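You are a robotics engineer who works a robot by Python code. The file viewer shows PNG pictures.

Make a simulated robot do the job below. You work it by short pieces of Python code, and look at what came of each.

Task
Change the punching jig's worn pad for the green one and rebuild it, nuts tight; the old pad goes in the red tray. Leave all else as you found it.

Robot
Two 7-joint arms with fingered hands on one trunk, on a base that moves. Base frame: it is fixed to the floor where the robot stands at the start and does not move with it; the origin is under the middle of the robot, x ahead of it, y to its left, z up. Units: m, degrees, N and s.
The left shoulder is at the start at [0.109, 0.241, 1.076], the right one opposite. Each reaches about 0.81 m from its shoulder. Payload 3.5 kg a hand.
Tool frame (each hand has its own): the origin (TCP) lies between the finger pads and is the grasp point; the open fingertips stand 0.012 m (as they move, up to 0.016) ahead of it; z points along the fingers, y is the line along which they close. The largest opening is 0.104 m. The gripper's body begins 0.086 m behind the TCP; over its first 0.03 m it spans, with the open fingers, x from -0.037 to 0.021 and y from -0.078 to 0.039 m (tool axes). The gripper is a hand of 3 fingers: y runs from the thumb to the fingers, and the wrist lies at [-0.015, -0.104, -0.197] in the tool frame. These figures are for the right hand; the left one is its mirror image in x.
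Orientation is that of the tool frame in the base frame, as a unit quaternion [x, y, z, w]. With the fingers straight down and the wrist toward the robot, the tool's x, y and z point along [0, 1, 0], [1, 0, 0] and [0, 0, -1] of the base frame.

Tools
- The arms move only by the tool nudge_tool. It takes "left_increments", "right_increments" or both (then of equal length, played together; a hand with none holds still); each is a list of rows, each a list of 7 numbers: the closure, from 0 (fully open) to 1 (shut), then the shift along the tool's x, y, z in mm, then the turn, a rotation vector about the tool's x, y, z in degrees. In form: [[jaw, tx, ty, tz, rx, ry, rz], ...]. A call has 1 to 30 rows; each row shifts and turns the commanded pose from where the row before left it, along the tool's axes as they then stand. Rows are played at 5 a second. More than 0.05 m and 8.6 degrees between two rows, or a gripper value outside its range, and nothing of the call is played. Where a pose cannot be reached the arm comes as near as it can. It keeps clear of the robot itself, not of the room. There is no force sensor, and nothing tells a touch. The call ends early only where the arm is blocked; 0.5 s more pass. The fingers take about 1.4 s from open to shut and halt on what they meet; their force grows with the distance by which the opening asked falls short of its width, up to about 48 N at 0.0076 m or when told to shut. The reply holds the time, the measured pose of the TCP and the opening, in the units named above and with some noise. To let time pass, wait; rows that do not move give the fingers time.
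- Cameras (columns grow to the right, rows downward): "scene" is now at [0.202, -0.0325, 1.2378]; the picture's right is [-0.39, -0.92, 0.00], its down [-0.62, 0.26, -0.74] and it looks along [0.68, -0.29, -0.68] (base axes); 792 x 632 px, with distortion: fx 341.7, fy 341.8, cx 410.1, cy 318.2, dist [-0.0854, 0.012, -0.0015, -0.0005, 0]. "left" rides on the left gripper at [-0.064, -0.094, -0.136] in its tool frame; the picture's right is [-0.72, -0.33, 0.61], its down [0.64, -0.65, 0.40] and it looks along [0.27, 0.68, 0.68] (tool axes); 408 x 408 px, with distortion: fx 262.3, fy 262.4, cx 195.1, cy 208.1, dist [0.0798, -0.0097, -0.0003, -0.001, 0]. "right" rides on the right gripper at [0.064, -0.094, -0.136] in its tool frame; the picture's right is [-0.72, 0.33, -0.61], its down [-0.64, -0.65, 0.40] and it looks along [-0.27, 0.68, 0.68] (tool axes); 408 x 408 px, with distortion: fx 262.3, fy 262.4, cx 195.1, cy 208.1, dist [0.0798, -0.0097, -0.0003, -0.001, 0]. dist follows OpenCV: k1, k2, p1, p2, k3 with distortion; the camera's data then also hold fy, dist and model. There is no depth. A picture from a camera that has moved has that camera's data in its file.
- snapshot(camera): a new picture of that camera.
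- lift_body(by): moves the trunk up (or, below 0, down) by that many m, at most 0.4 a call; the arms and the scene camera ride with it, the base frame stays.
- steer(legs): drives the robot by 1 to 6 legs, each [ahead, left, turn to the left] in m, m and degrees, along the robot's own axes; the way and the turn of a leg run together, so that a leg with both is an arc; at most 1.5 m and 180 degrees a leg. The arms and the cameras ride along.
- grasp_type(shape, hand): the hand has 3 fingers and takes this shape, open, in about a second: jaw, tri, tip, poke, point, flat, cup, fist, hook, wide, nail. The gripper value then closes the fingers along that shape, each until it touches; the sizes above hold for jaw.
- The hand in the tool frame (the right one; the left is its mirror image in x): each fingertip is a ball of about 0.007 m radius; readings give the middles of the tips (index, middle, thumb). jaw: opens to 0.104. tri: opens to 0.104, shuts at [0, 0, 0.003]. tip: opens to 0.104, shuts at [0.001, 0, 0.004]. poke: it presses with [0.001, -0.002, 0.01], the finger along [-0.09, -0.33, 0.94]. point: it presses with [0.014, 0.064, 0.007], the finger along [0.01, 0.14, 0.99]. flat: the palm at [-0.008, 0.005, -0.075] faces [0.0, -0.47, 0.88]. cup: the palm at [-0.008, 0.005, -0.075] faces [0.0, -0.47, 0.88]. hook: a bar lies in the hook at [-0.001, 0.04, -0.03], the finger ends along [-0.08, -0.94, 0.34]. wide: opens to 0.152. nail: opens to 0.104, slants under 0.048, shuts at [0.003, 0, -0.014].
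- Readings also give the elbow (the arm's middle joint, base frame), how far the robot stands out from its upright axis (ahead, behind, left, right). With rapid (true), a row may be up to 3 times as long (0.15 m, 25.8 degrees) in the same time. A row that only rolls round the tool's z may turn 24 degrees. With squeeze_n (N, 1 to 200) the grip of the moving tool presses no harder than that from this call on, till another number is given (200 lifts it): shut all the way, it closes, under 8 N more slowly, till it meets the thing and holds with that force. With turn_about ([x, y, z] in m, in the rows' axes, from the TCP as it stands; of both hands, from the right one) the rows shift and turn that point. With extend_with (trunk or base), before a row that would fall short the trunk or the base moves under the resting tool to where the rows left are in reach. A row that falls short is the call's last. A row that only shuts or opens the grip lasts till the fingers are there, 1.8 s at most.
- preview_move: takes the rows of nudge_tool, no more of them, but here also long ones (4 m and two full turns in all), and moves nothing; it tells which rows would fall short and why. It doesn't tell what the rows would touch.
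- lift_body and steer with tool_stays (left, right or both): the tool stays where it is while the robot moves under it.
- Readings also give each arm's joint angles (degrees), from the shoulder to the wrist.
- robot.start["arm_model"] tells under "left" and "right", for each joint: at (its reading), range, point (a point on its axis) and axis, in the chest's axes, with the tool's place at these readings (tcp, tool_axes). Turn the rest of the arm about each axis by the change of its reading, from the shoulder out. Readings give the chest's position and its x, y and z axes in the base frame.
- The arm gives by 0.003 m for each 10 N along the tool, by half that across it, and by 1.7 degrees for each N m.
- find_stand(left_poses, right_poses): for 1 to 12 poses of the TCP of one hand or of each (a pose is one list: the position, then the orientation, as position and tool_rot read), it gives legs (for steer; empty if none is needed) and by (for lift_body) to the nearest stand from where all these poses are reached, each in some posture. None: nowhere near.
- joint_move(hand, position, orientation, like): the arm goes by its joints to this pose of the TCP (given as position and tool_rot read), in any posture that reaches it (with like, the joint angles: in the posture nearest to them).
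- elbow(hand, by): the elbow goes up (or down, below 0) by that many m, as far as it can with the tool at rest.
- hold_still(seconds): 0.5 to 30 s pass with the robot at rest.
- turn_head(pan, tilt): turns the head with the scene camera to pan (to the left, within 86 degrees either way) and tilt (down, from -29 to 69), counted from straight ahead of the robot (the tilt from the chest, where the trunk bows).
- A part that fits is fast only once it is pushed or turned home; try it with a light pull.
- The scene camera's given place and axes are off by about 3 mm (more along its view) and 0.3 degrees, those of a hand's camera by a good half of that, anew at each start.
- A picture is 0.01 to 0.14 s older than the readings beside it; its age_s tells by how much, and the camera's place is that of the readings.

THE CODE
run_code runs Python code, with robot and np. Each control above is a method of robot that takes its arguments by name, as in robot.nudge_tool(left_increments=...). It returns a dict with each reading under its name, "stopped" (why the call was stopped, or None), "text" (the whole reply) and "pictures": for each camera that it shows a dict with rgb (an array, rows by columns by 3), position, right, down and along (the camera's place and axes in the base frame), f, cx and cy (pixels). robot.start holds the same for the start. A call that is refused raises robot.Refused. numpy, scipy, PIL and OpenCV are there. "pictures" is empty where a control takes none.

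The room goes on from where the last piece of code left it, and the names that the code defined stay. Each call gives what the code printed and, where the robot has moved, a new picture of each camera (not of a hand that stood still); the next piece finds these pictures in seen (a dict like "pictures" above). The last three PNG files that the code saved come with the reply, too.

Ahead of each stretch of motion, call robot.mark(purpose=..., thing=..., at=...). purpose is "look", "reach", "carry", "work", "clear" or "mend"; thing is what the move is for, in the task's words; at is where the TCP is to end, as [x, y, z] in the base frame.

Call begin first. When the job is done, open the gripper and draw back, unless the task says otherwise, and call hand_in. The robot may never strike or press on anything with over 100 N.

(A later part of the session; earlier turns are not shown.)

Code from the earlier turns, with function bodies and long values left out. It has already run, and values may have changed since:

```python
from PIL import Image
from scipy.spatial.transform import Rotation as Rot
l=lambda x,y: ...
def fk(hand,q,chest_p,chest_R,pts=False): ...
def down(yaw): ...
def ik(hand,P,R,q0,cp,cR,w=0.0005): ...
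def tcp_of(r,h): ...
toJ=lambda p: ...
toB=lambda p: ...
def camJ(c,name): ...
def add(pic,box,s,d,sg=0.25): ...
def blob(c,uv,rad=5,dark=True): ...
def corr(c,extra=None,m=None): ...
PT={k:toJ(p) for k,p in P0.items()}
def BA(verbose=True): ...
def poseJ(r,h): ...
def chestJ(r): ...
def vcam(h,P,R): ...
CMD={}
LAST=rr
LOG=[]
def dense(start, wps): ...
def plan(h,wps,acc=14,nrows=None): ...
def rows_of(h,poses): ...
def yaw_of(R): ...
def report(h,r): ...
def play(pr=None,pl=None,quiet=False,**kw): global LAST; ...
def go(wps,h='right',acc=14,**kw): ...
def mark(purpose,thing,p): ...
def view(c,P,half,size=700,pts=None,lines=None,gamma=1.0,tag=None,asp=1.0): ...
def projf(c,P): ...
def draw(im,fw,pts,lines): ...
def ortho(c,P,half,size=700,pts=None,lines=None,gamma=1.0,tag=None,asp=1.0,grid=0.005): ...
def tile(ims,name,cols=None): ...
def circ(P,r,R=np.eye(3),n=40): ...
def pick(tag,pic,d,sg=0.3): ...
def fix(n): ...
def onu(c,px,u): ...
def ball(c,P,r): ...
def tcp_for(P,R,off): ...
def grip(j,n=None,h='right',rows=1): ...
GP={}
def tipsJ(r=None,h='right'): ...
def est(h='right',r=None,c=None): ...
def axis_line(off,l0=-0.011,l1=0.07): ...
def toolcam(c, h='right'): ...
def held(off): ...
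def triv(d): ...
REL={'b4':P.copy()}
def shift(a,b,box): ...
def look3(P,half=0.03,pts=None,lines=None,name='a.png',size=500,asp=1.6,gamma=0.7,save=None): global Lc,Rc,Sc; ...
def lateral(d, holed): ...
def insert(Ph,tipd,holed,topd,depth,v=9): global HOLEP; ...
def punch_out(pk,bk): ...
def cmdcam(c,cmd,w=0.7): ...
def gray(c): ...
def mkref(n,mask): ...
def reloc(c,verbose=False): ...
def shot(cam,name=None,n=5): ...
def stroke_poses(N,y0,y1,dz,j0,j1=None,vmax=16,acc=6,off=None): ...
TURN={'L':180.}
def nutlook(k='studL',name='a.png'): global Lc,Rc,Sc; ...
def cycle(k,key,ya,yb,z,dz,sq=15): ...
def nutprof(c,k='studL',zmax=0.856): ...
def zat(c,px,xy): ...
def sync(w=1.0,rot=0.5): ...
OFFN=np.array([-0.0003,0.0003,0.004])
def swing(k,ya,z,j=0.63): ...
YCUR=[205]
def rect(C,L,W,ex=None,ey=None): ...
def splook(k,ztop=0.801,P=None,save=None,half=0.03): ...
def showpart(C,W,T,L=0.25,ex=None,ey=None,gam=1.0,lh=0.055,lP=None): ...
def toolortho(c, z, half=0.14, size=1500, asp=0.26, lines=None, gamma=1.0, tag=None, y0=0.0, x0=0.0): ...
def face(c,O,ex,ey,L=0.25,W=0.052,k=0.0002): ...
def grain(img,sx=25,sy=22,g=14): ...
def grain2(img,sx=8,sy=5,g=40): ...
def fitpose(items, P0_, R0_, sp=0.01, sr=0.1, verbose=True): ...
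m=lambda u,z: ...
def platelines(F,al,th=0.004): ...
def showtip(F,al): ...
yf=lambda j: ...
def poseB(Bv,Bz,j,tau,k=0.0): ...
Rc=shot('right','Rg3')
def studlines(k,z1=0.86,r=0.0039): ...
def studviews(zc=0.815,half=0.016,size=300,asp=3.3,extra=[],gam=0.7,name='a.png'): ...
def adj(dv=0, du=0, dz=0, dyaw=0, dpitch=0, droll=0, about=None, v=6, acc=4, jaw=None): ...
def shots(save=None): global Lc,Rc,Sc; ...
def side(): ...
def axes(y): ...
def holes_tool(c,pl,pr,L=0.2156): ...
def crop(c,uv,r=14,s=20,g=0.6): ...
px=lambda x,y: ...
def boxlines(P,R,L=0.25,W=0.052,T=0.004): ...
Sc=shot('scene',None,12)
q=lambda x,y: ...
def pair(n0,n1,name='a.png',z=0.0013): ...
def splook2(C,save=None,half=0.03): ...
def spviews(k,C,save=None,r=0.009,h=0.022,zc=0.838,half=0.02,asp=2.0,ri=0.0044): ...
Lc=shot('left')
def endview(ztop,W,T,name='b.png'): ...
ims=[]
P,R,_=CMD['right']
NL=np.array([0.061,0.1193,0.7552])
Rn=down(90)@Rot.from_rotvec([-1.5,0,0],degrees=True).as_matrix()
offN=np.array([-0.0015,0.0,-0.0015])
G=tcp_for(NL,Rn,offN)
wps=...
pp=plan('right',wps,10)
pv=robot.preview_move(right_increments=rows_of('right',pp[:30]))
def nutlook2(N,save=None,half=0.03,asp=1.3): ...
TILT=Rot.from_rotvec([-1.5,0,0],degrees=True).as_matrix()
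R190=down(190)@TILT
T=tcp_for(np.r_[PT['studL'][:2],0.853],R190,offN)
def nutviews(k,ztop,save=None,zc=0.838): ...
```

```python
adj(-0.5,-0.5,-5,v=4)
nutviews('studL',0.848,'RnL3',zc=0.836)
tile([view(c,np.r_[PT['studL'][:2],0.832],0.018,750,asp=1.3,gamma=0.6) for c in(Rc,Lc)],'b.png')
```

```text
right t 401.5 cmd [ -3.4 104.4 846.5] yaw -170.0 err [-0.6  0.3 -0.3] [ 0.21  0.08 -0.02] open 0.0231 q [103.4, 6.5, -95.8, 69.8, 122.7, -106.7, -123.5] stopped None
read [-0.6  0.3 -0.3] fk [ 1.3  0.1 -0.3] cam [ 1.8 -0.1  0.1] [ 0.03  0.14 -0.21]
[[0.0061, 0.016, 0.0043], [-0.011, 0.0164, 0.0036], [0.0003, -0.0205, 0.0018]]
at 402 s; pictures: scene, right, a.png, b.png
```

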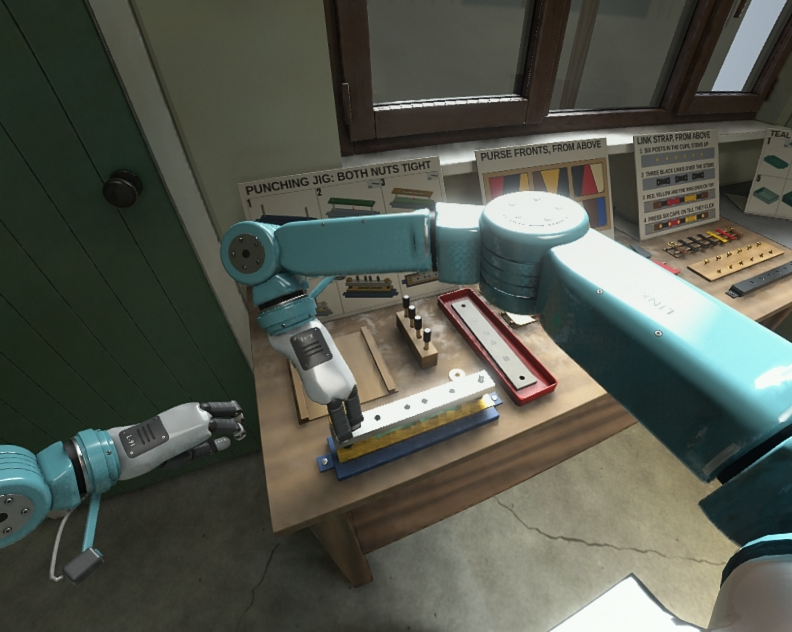

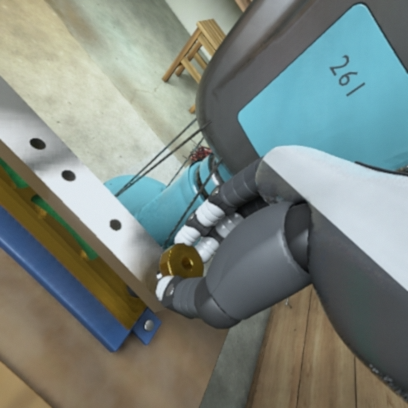

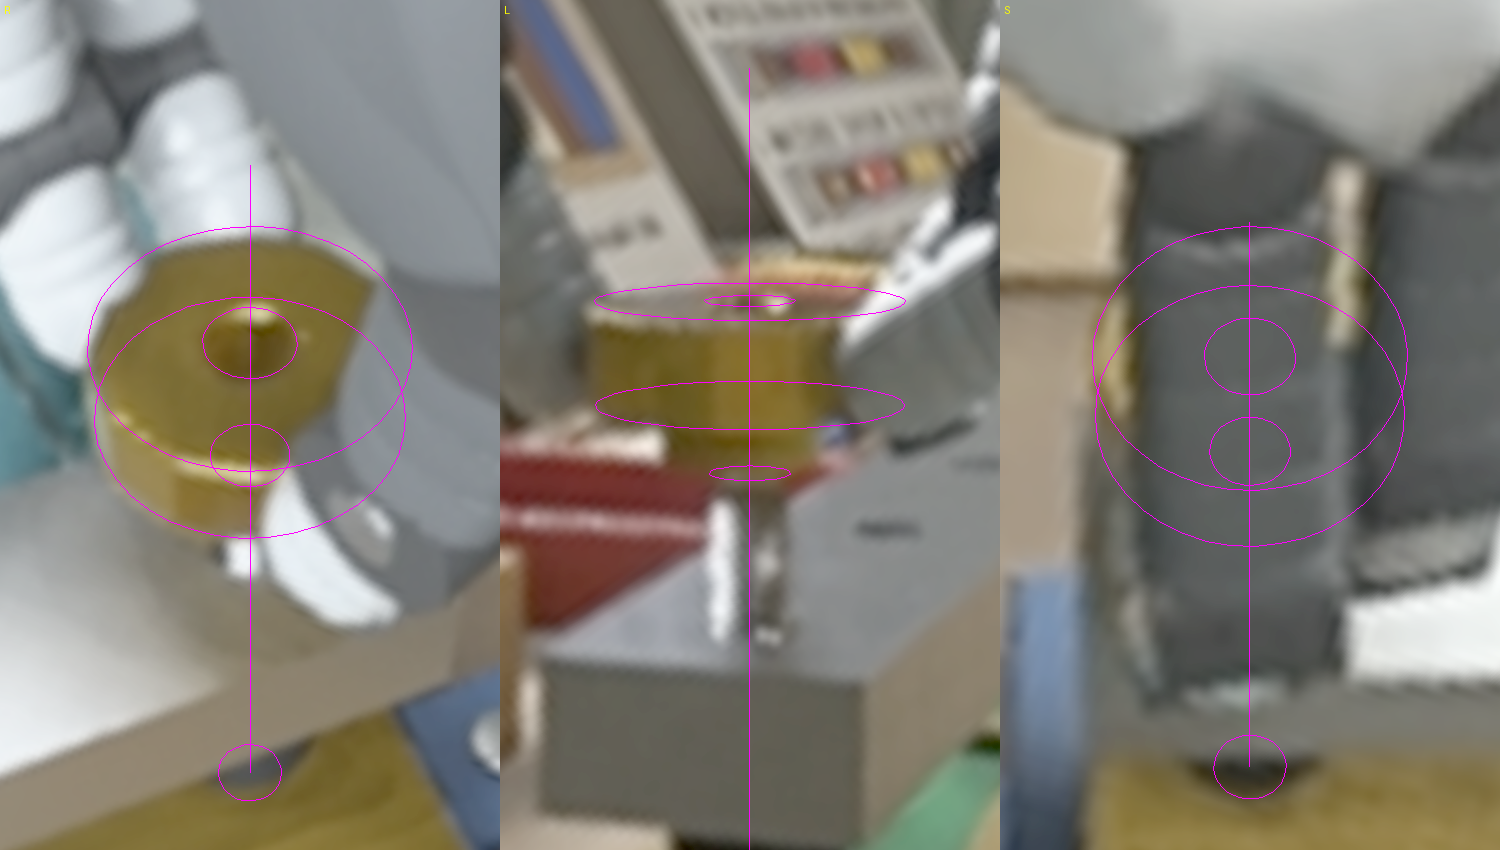

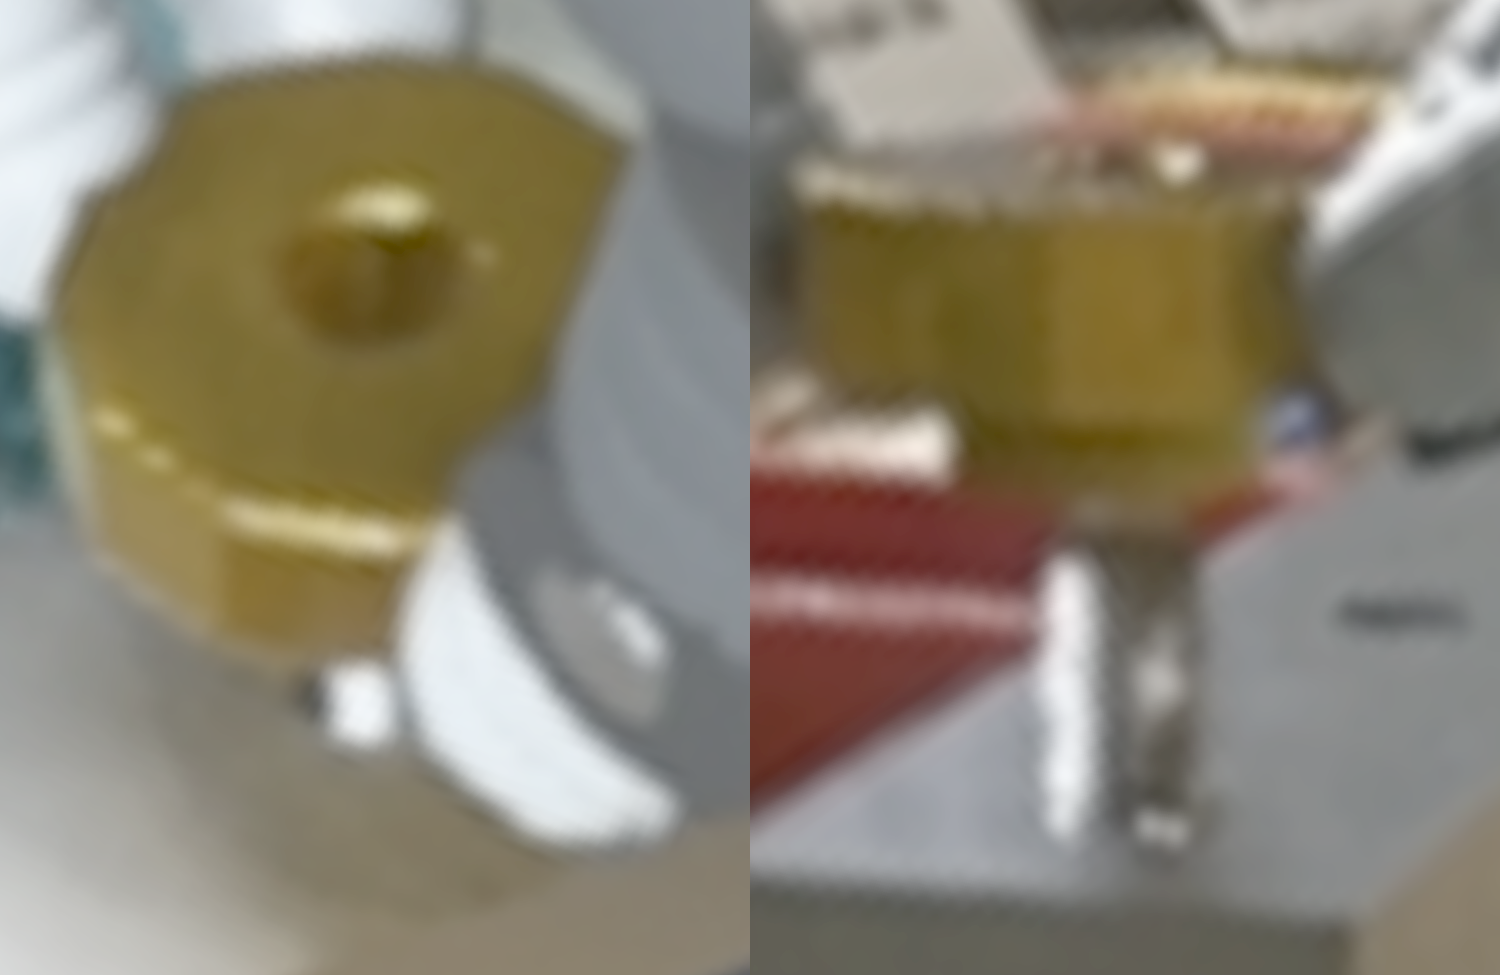

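```python
P,R,j=CMD['right']
play([(P+[-0.0006,-0.0004,-z*1e-3],R,j) for z in(0.7,2,4,6.5,9,11,12.3)])
nutviews('studL',0.836,'RnL4',zc=0.83)
print(nutprof(Lc,'studL'))
```

```text
right t 403.1 cmd [ -4.  104.  834.2] yaw -170.0 err [0.5 1.5 1.2] [ 0.11  0.14 -0.18] open 0.0211 q [102.2, 6.5, -96.1, 69.8, 121.7, -105.9, -123.9] stopped None
read [0.5 1.5 1.2] fk [0.9 0.7 1.1] cam [1.1 1.2 0.6] [ 0.19  0.05 -0.07]
[[0.0061, 0.016, 0.0043], [-0.0108, 0.0166, 0.0038], [-0.0006, -0.0197, 0.003]]
(np.float64(823.8), np.float64(835.8))
at 403 s; pictures: scene, right, a.png
```

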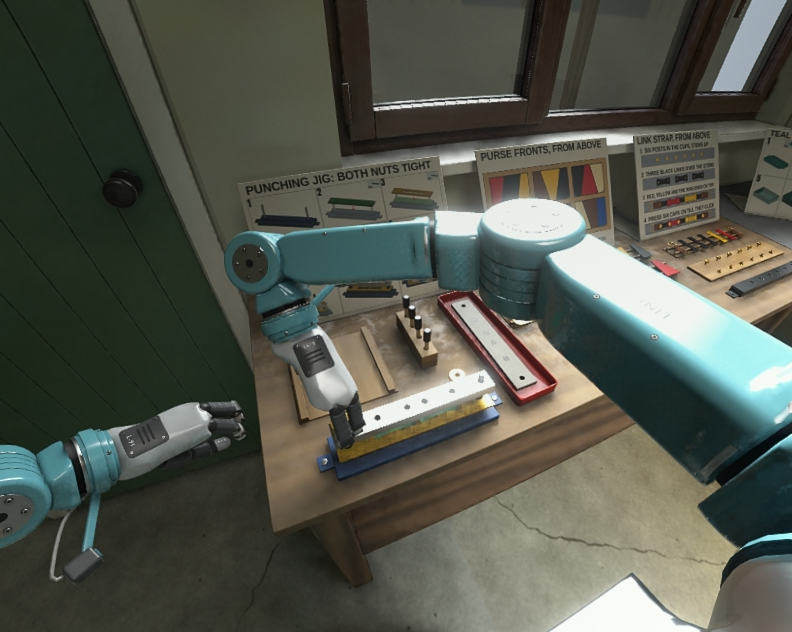

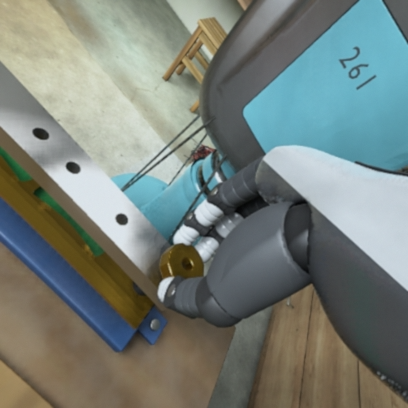

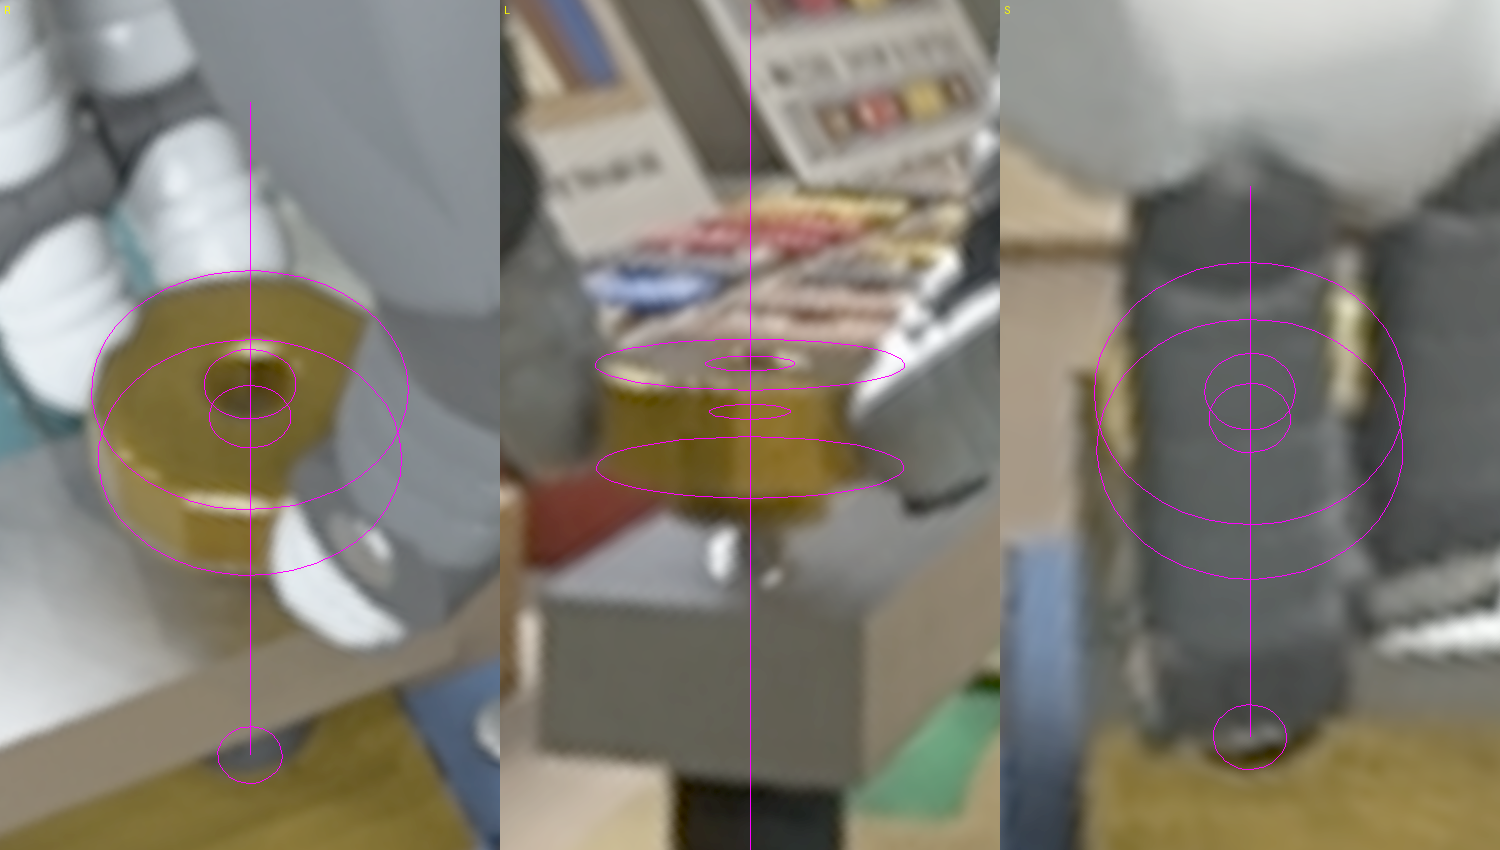

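```python
def stroke2(k,y0,y1,z0,dz,j,off,e0=(0,0),e1=(0,0),vmax=20,acc=7):
    pp=stroke_poses(np.r_[PT[k][:2],z0],y0,y1,dz,j,vmax=vmax,acc=acc,off=np.array(off));n=len(pp)
    return [(p+np.r_[np.array(e0)+(np.array(e1)-np.array(e0))*(i+1)/n,0],R,jj) for i,(p,R,jj) in enumerate(pp)]
mark('work','left nut',np.r_[PT['studL'][:2],0.83])
pp=stroke2('studL',190,-30,0.8300,-0.0012,1.0,(-0.0013,-0.0002,0.004),e0=(-0.0007,-0.0010))
print(len(pp),[np.round(x,1) for x in rows_of('right',pp)[0]])
play(pp,squeeze_n=13);YCUR[0]=-30;TURN['Lon']=220
nutviews('studL',0.835,'RnL5',zc=0.83)
print(nutprof(Lc,'studL'))
```

```text
14 [np.float64(1.0), np.float64(-0.1), np.float64(-0.2), np.float64(0.2), np.float64(1.5), np.float64(-0.1), np.float64(4.3)]
right t 406.5 cmd [ -2.3 107.4 832.8] yaw -30.0 err [1.5 0.1 1.6] [0.19 0.13 0.17] open 0.0212 q [109.0, 11.1, -103.4, 117.9, 63.1, -103.9, 136.3] stopped None
read [1.5 0.1 1.6] fk [0.2 1.2 1.5] cam [ 1.1 -0.4  1.2] [0.27 0.11 0.03]
[[0.0067, 0.016, 0.004], [-0.0119, 0.0159, 0.0039], [-0.0006, -0.0197, 0.003]]
(np.float64(823.0), np.float64(834.9))
at 406 s; pictures: scene, right, a.png
```

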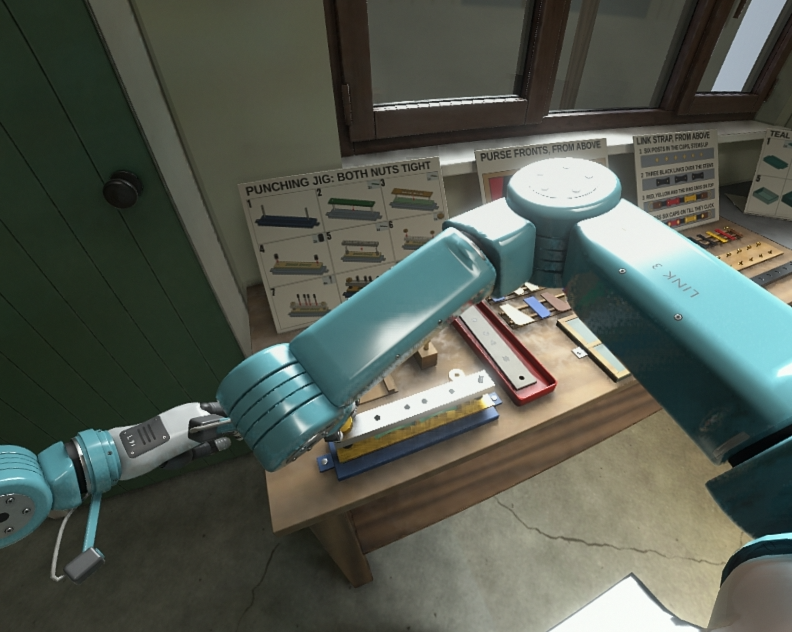

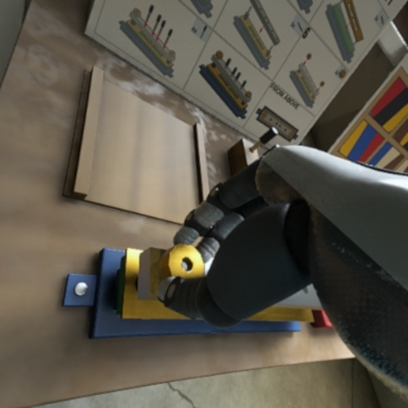

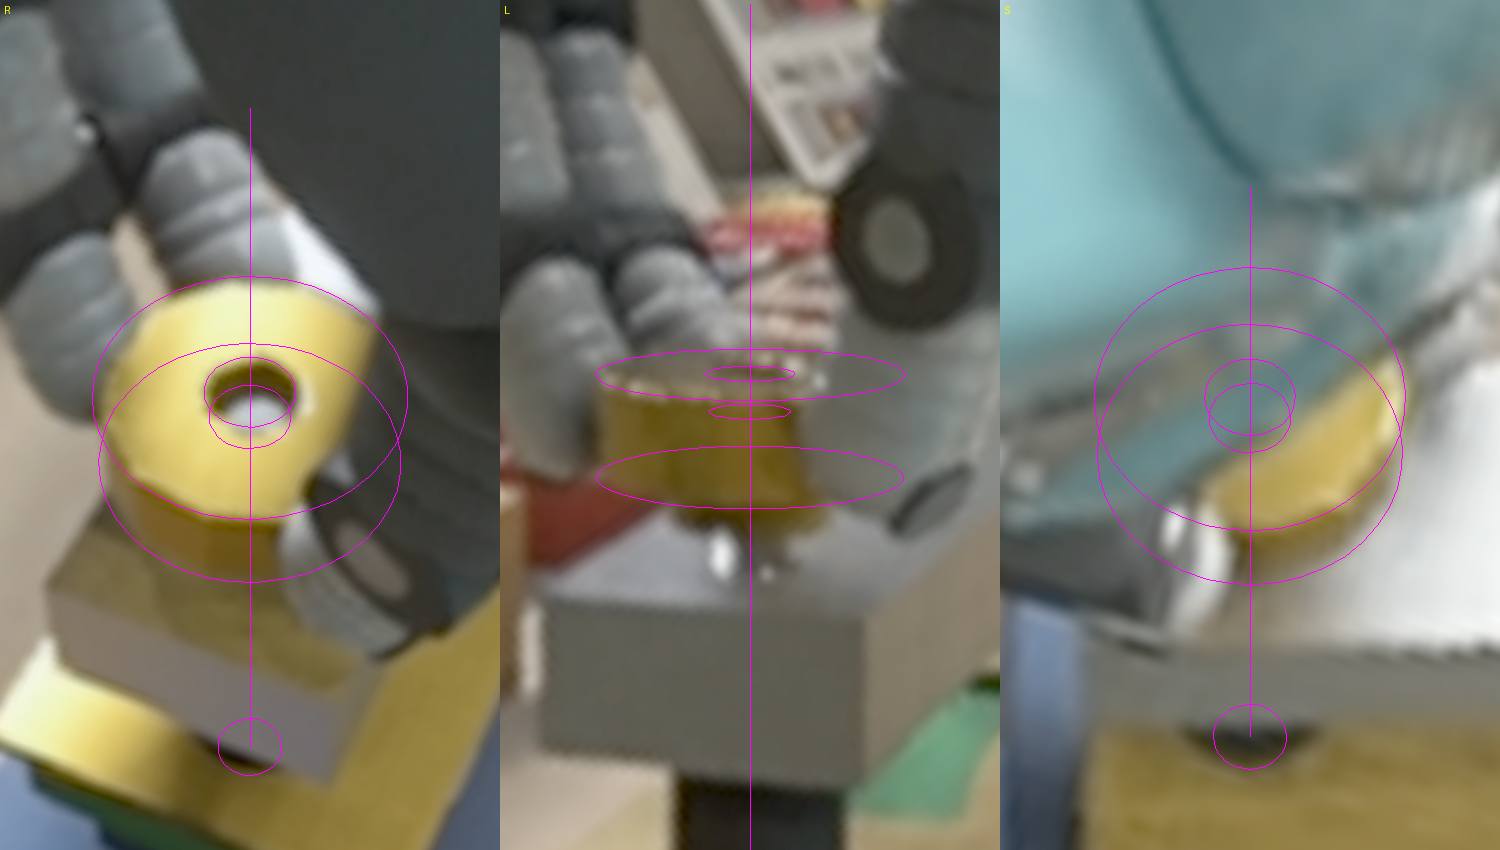

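```python
top=0.8349
for k in range(4):
    cycle('studL','Lon',190,-30,top-0.0048,-0.00076,sq=14)
    Lc=shot('left');pr=nutprof(Lc,'studL');print(pr,LAST['right_fingertips'])
    top-=0.00076
    if abs(pr[1]*1e-3-top)>0.0007: print('off the pitch');break
nutviews('studL',top,'RnL6',zc=0.826)
```

```text
right t 414.7 cmd [ -3.2 106.8 833.3] yaw -30.0 err [ 1.  -0.5 -0.3] [ 0.16 -0.03  0.01] open 0.0225 q [111.3, 10.8, -104.6, 118.7, 64.7, -102.6, 137.6] stopped None
28 rows; turned 0
(np.float64(822.4), np.float64(834.3)) [[0.0067, 0.0173, 0.0037], [-0.0116, 0.017, 0.0039], [0.0, -0.0187, 0.0028]]
right t 423.0 cmd [ -3.2 106.8 832.6] yaw -30.0 err [-0.2 -0.8  0.7] [ 0.39 -0.14 -0.14] open 0.0226 q [113.1, 10.4, -106.4, 119.1, 65.5, -100.7, 139.1] stopped None
28 rows; turned -220
(np.float64(821.4), np.float64(833.5)) [[0.006, 0.0186, 0.0044], [-0.011, 0.0172, 0.0029], [-0.0008, -0.0191, 0.0031]]
right t 431.3 cmd [ -3.2 106.8 831.8] yaw -30.0 err [-0.4 -1.3  0.3] [ 0.13 -0.19  0.17] open 0.022 q [110.1, 11.0, -104.6, 118.8, 63.4, -103.0, 137.5] stopped None
28 rows; turned -440
(np.float64(820.6), np.float64(832.7)) [[0.005, 0.018, 0.0031], [-0.0114, 0.0155, 0.0041], [-0.0008, -0.0191, 0.0031]]
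right t 439.6 cmd [ -3.2 106.8 831.1] yaw -30.0 err [ 0.2 -0.   0.3] [ 0.16 -0.03 -0.24] open 0.0203 q [111.6, 10.5, -106.1, 118.7, 64.5, -101.5, 138.6] stopped None
28 rows; turned -660
(np.float64(819.5), np.float64(832.0)) [[0.0067, 0.0177, 0.004], [-0.0114, 0.0155, 0.0041], [-0.0001, -0.0201, 0.0028]]
read [ 0.2 -0.   0.3] fk [ 0.7 -0.2 -0.2] cam [-0.2  0.2  1.1] [ 0.25 -0.16 -0.22]
[[0.0067, 0.0177, 0.004], [-0.0114, 0.0155, 0.0041], [-0.0001, -0.0201, 0.0028]]
at 440 s; pictures: scene, right, a.png
```

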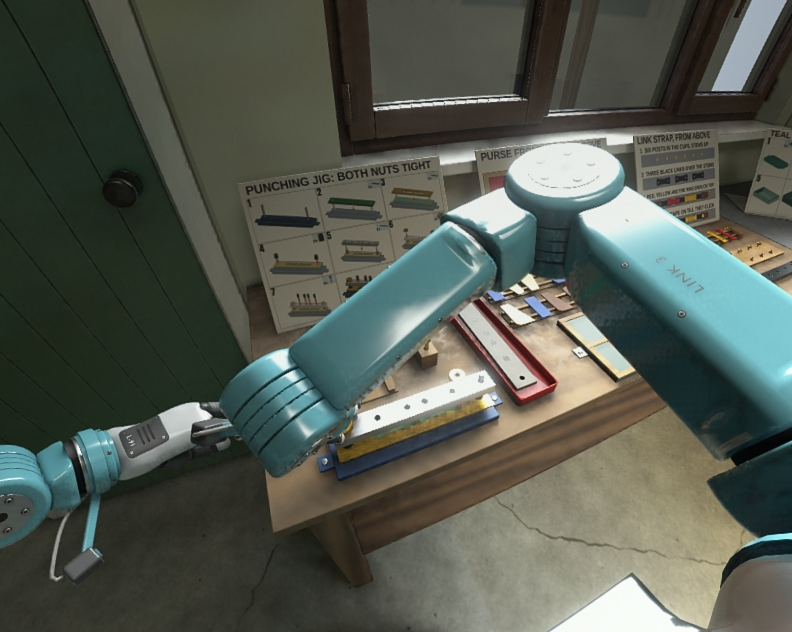

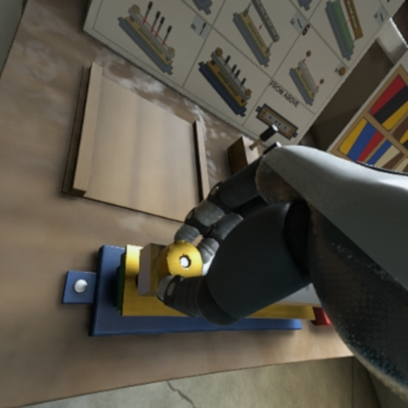

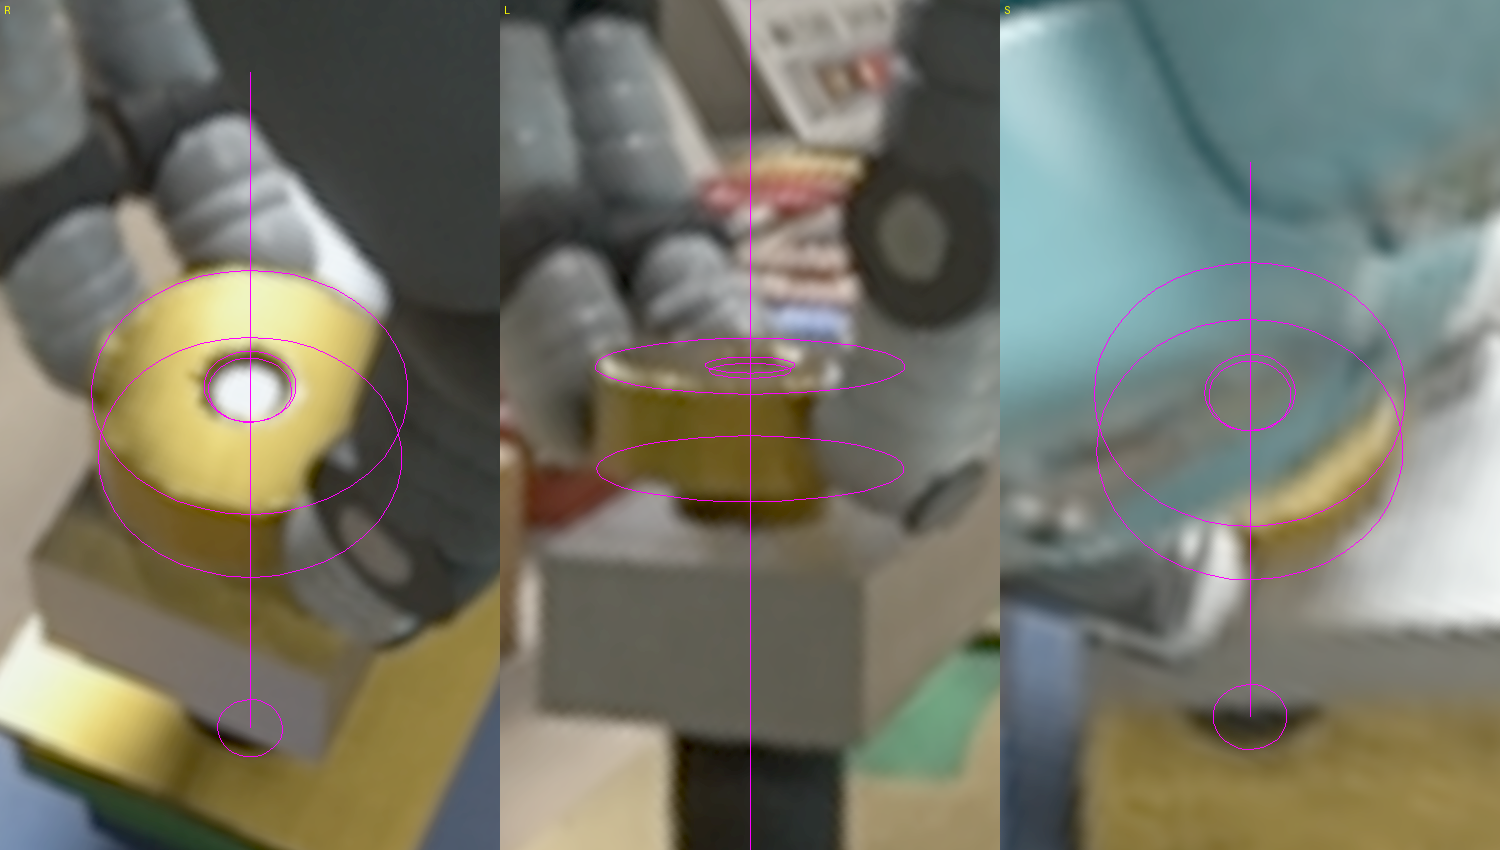

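```python
cycle('studL','Lon',190,-30,0.8320-0.0048,-0.00076,sq=14)
nutviews('studL',0.8312,'RnL7',zc=0.826);print(nutprof(Lc,'studL'))
```

```text
right t 448.3 cmd [ -3.2 106.8 830.4] yaw -30.0 err [ 1.8 -0.5  0.4] [ 0.39 -0.14  0.01] open 0.0191 q [109.6, 11.1, -104.8, 118.5, 63.0, -102.9, 137.5] stopped None
28 rows; turned -880
read [ 1.8 -0.5  0.4] fk [ 0.5 -1.7 -0. ] cam [-0.9 -0.8  0.5] [ 0.26 -0.06 -0.02]
[[0.0061, 0.0171, 0.0042], [-0.012, 0.0151, 0.0042], [0.0013, -0.0198, 0.0036]]
(np.float64(816.5), np.float64(831.3))
at 448 s; pictures: scene, a.png
```

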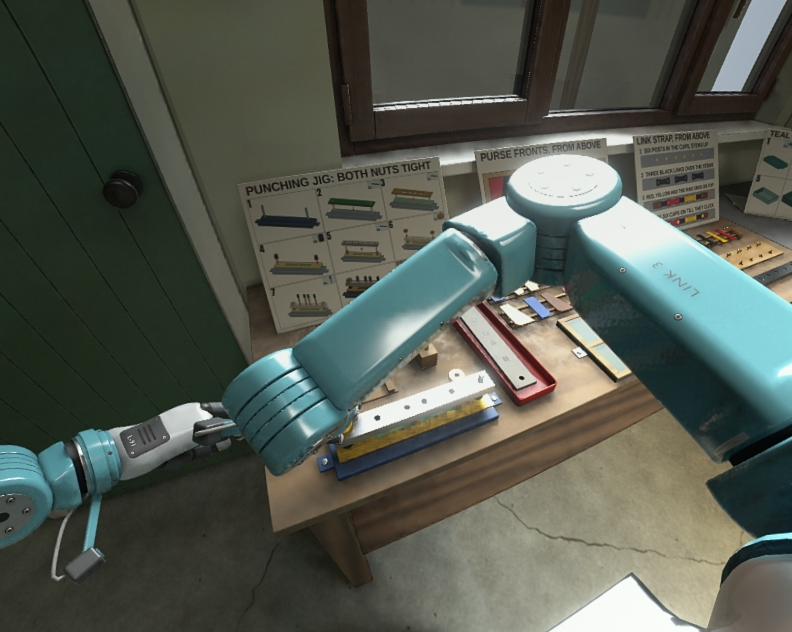

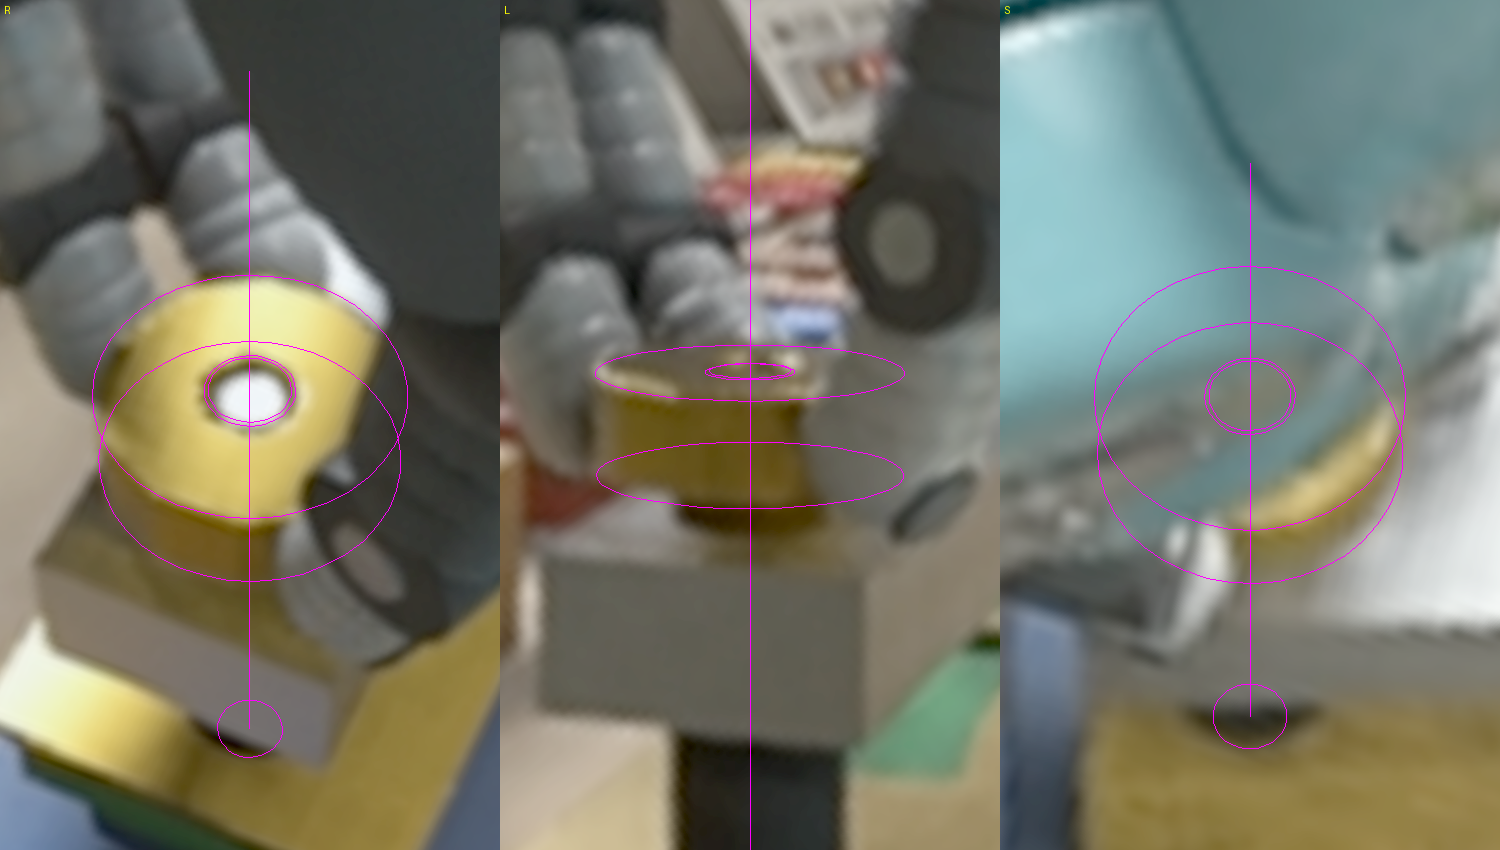

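```python
def nutortho(c,zt=-0.0008,half=0.02,size=375,tag=None):
    return toolortho(c,zt,half=half,size=size,asp=1.0,gamma=0.6,tag=tag,x0=-0.0005)
zb=0.8313-0.0046
swing('studL',190,zb)
grip(1.0,26)
ims=[nutortho(shot('right',None,8),tag='190')];y=190
for d in(75,45,45):
    play(stroke2('studL',y,y-d,zb,-d/360*0.00125,1.0,OFFN,vmax=16,acc=7));zb-=d/360*0.00125;y-=d;YCUR[0]=y
    ims.append(nutortho(shot('right',None,8),tag=str(y)));Lc=shot('left');print(y,nutprof(Lc,'studL'),LAST['right_fingertips'])
tile([i.resize((600,600),Image.BICUBIC) for i in ims],'b.png',2)
nutviews('studL',0.8307,'RnL8',zc=0.826)
```

```text
right t 452.8 cmd [ -2.8 106.1 830.7] yaw -170.0 err [ 0.1  0.2 -1.1] [ 0.06  0.09 -0.02] open 0.0382 q [104.3, 6.6, -99.9, 71.5, 123.4, -102.4, -124.7] stopped None
right t 454.2 cmd [ -2.8 106.1 830.7] yaw -170.0 err [-0.  -0.3 -0.7] [ 0.06  0.09 -0.02] open 0.0201 q [104.3, 6.6, -99.9, 71.3, 123.3, -102.4, -124.7] stopped None
tips [[0.0054, 0.018, 0.0035], [-0.0112, 0.015, 0.0043], [-0.0007, -0.0183, 0.0029]]
right t 456.0 cmd [ -3.3 106.  830.4] yaw 115.0 err [ 0.1 -0.  -0.4] [0.07 0.14 0.15] open 0.0192 q [107.5, 31.1, -103.6, 98.7, 123.8, -55.6, -61.4] stopped None
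115 (np.float64(814.4), np.float64(823.6)) [[0.0056, 0.0182, 0.0042], [-0.0099, 0.016, 0.0038], [-0.0013, -0.0191, 0.0031]]
right t 457.4 cmd [ -3.5 106.2 830.3] yaw 70.0 err [ 0.7 -0.2 -0.5] [ 0.22 -0.13  0.02] open 0.0195 q [122.7, 34.2, -122.3, 119.5, 80.3, -27.8, 19.8] stopped None
70 (np.float64(815.1), np.float64(831.4)) [[0.0056, 0.0182, 0.0042], [-0.0099, 0.016, 0.0038], [-0.0001, -0.02, 0.0031]]
right t 458.8 cmd [ -3.5 106.5 830.1] yaw 25.0 err [ 0.4 -0.7 -0.4] [-0.05 -0.1   0.16] open 0.0195 q [114.7, 29.8, -111.0, 130.4, 47.1, -66.7, 88.8] stopped None
25 (np.float64(816.8), np.float64(830.5)) [[0.0056, 0.0182, 0.0042], [-0.0117, 0.0156, 0.0037], [-0.0003, -0.0184, 0.003]]
read [ 0.4 -0.7 -0.4] fk [ 0.1 -1.7 -0.3] cam [-0.9  0.4 -0.8] [-0.04 -0.16  0.18]
[[0.0056, 0.0182, 0.0042], [-0.0117, 0.0156, 0.0037], [-0.0003, -0.0184, 0.003]]
at 459 s; pictures: scene, right, b.png, a.png
```

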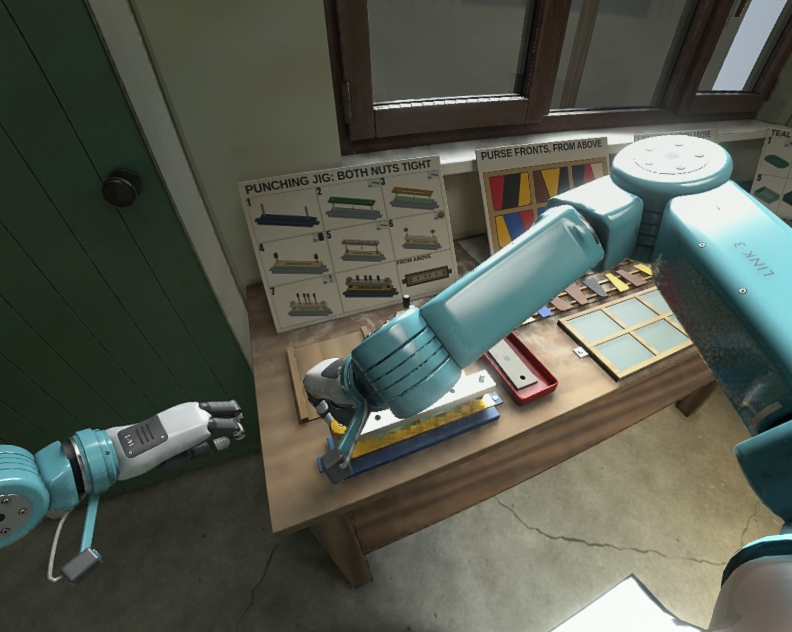

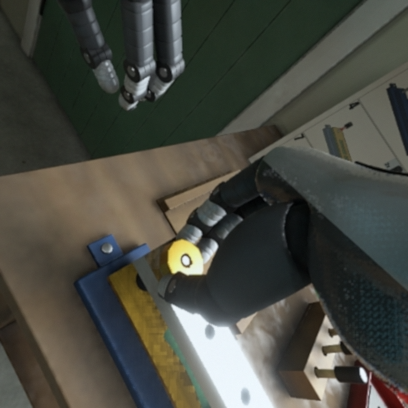

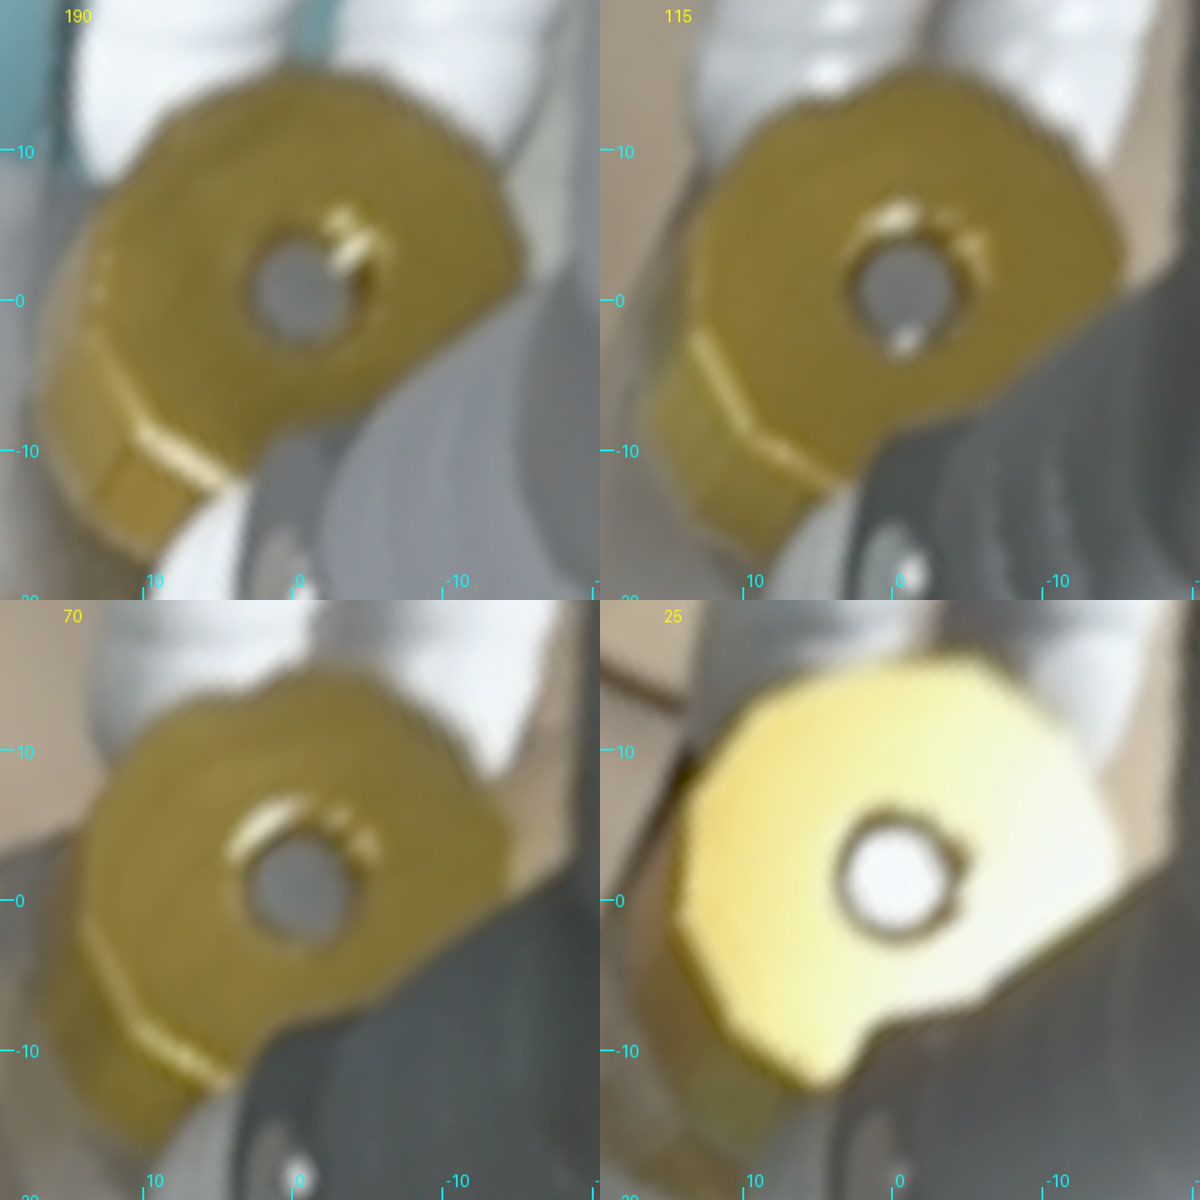

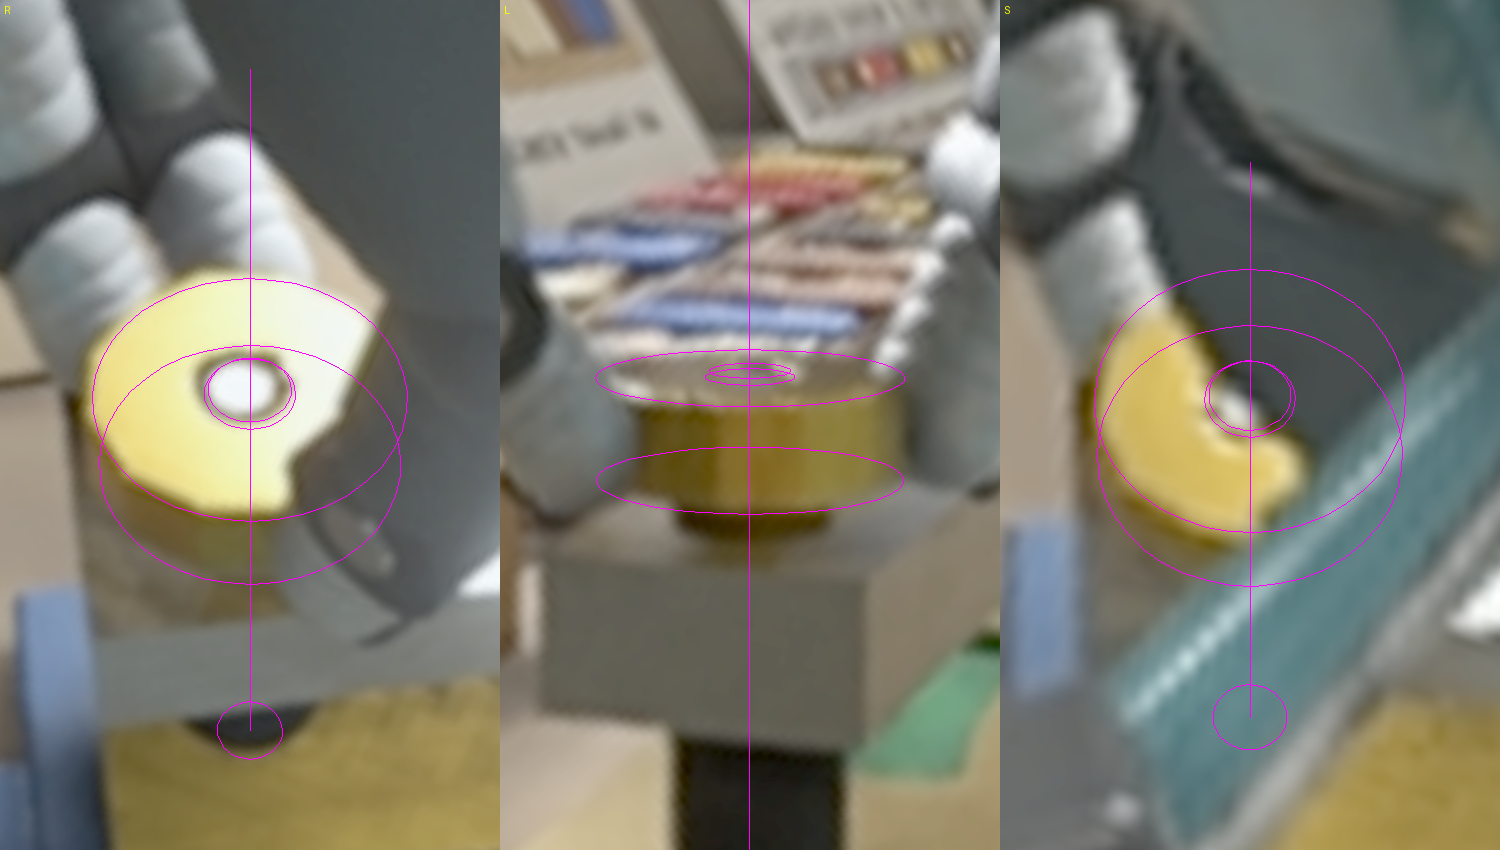

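```python
ims=ims[-1:]
for d in(20,20,15):
    play(stroke2('studL',y,y-d,zb,-d/360*0.00125,1.0,OFFN,vmax=10,acc=7));zb-=d/360*0.00125;y-=d;YCUR[0]=y
    ims.append(nutortho(shot('right',None,8),tag=str(y)));Lc=shot('left');print(y,nutprof(Lc,'studL'),LAST['right_fingertips'])
tile([i.resize((600,600),Image.BICUBIC) for i in ims],'b.png',2)
nutviews('studL',0.8305,'RnL9',zc=0.826)
```

```text
right t 459.8 cmd [ -3.5 106.7 830.1] yaw 5.0 err [ 0.3 -0.5 -0.5] [ 0.34 -0.11  0.44] open 0.0195 q [113.0, 23.0, -108.6, 129.3, 49.5, -82.5, 108.3] stopped None
5 (np.float64(817.3), np.float64(830.6)) [[0.0056, 0.0182, 0.0042], [-0.0117, 0.0156, 0.0037], [-0.0003, -0.0184, 0.003]]
right t 461.0 cmd [ -3.3 106.8 830. ] yaw -15.0 err [-1.3  0.4 -1.4] [-0.   -0.16  0.1 ] open 0.0195 q [111.2, 15.5, -106.1, 124.5, 56.7, -96.1, 126.0] stopped None
-15 (np.float64(817.4), np.float64(830.5)) [[0.005, 0.0174, 0.0033], [-0.0117, 0.0156, 0.0037], [-0.0002, -0.018, 0.0021]]
right t 461.9 cmd [ -3.2 106.8 829.9] yaw -30.0 err [-1.2  0.7 -1.3] [-0.03 -0.16  0.27] open 0.0191 q [108.8, 11.1, -103.4, 118.9, 62.5, -104.5, 136.9] stopped None
-30 (np.float64(816.9), np.float64(830.4)) [[0.005, 0.0174, 0.0033], [-0.0117, 0.0156, 0.0037], [-0.0026, -0.0178, 0.0022]]
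read [-1.2  0.7 -1.3] fk [-0.9 -0.5 -0.4] cam [-0.5  2.1 -0.1] [ 0.02 -0.11  0.33]
[[0.005, 0.0174, 0.0033], [-0.0117, 0.0156, 0.0037], [-0.0026, -0.0178, 0.0022]]
at 462 s; pictures: scene, right, b.png, a.png
```

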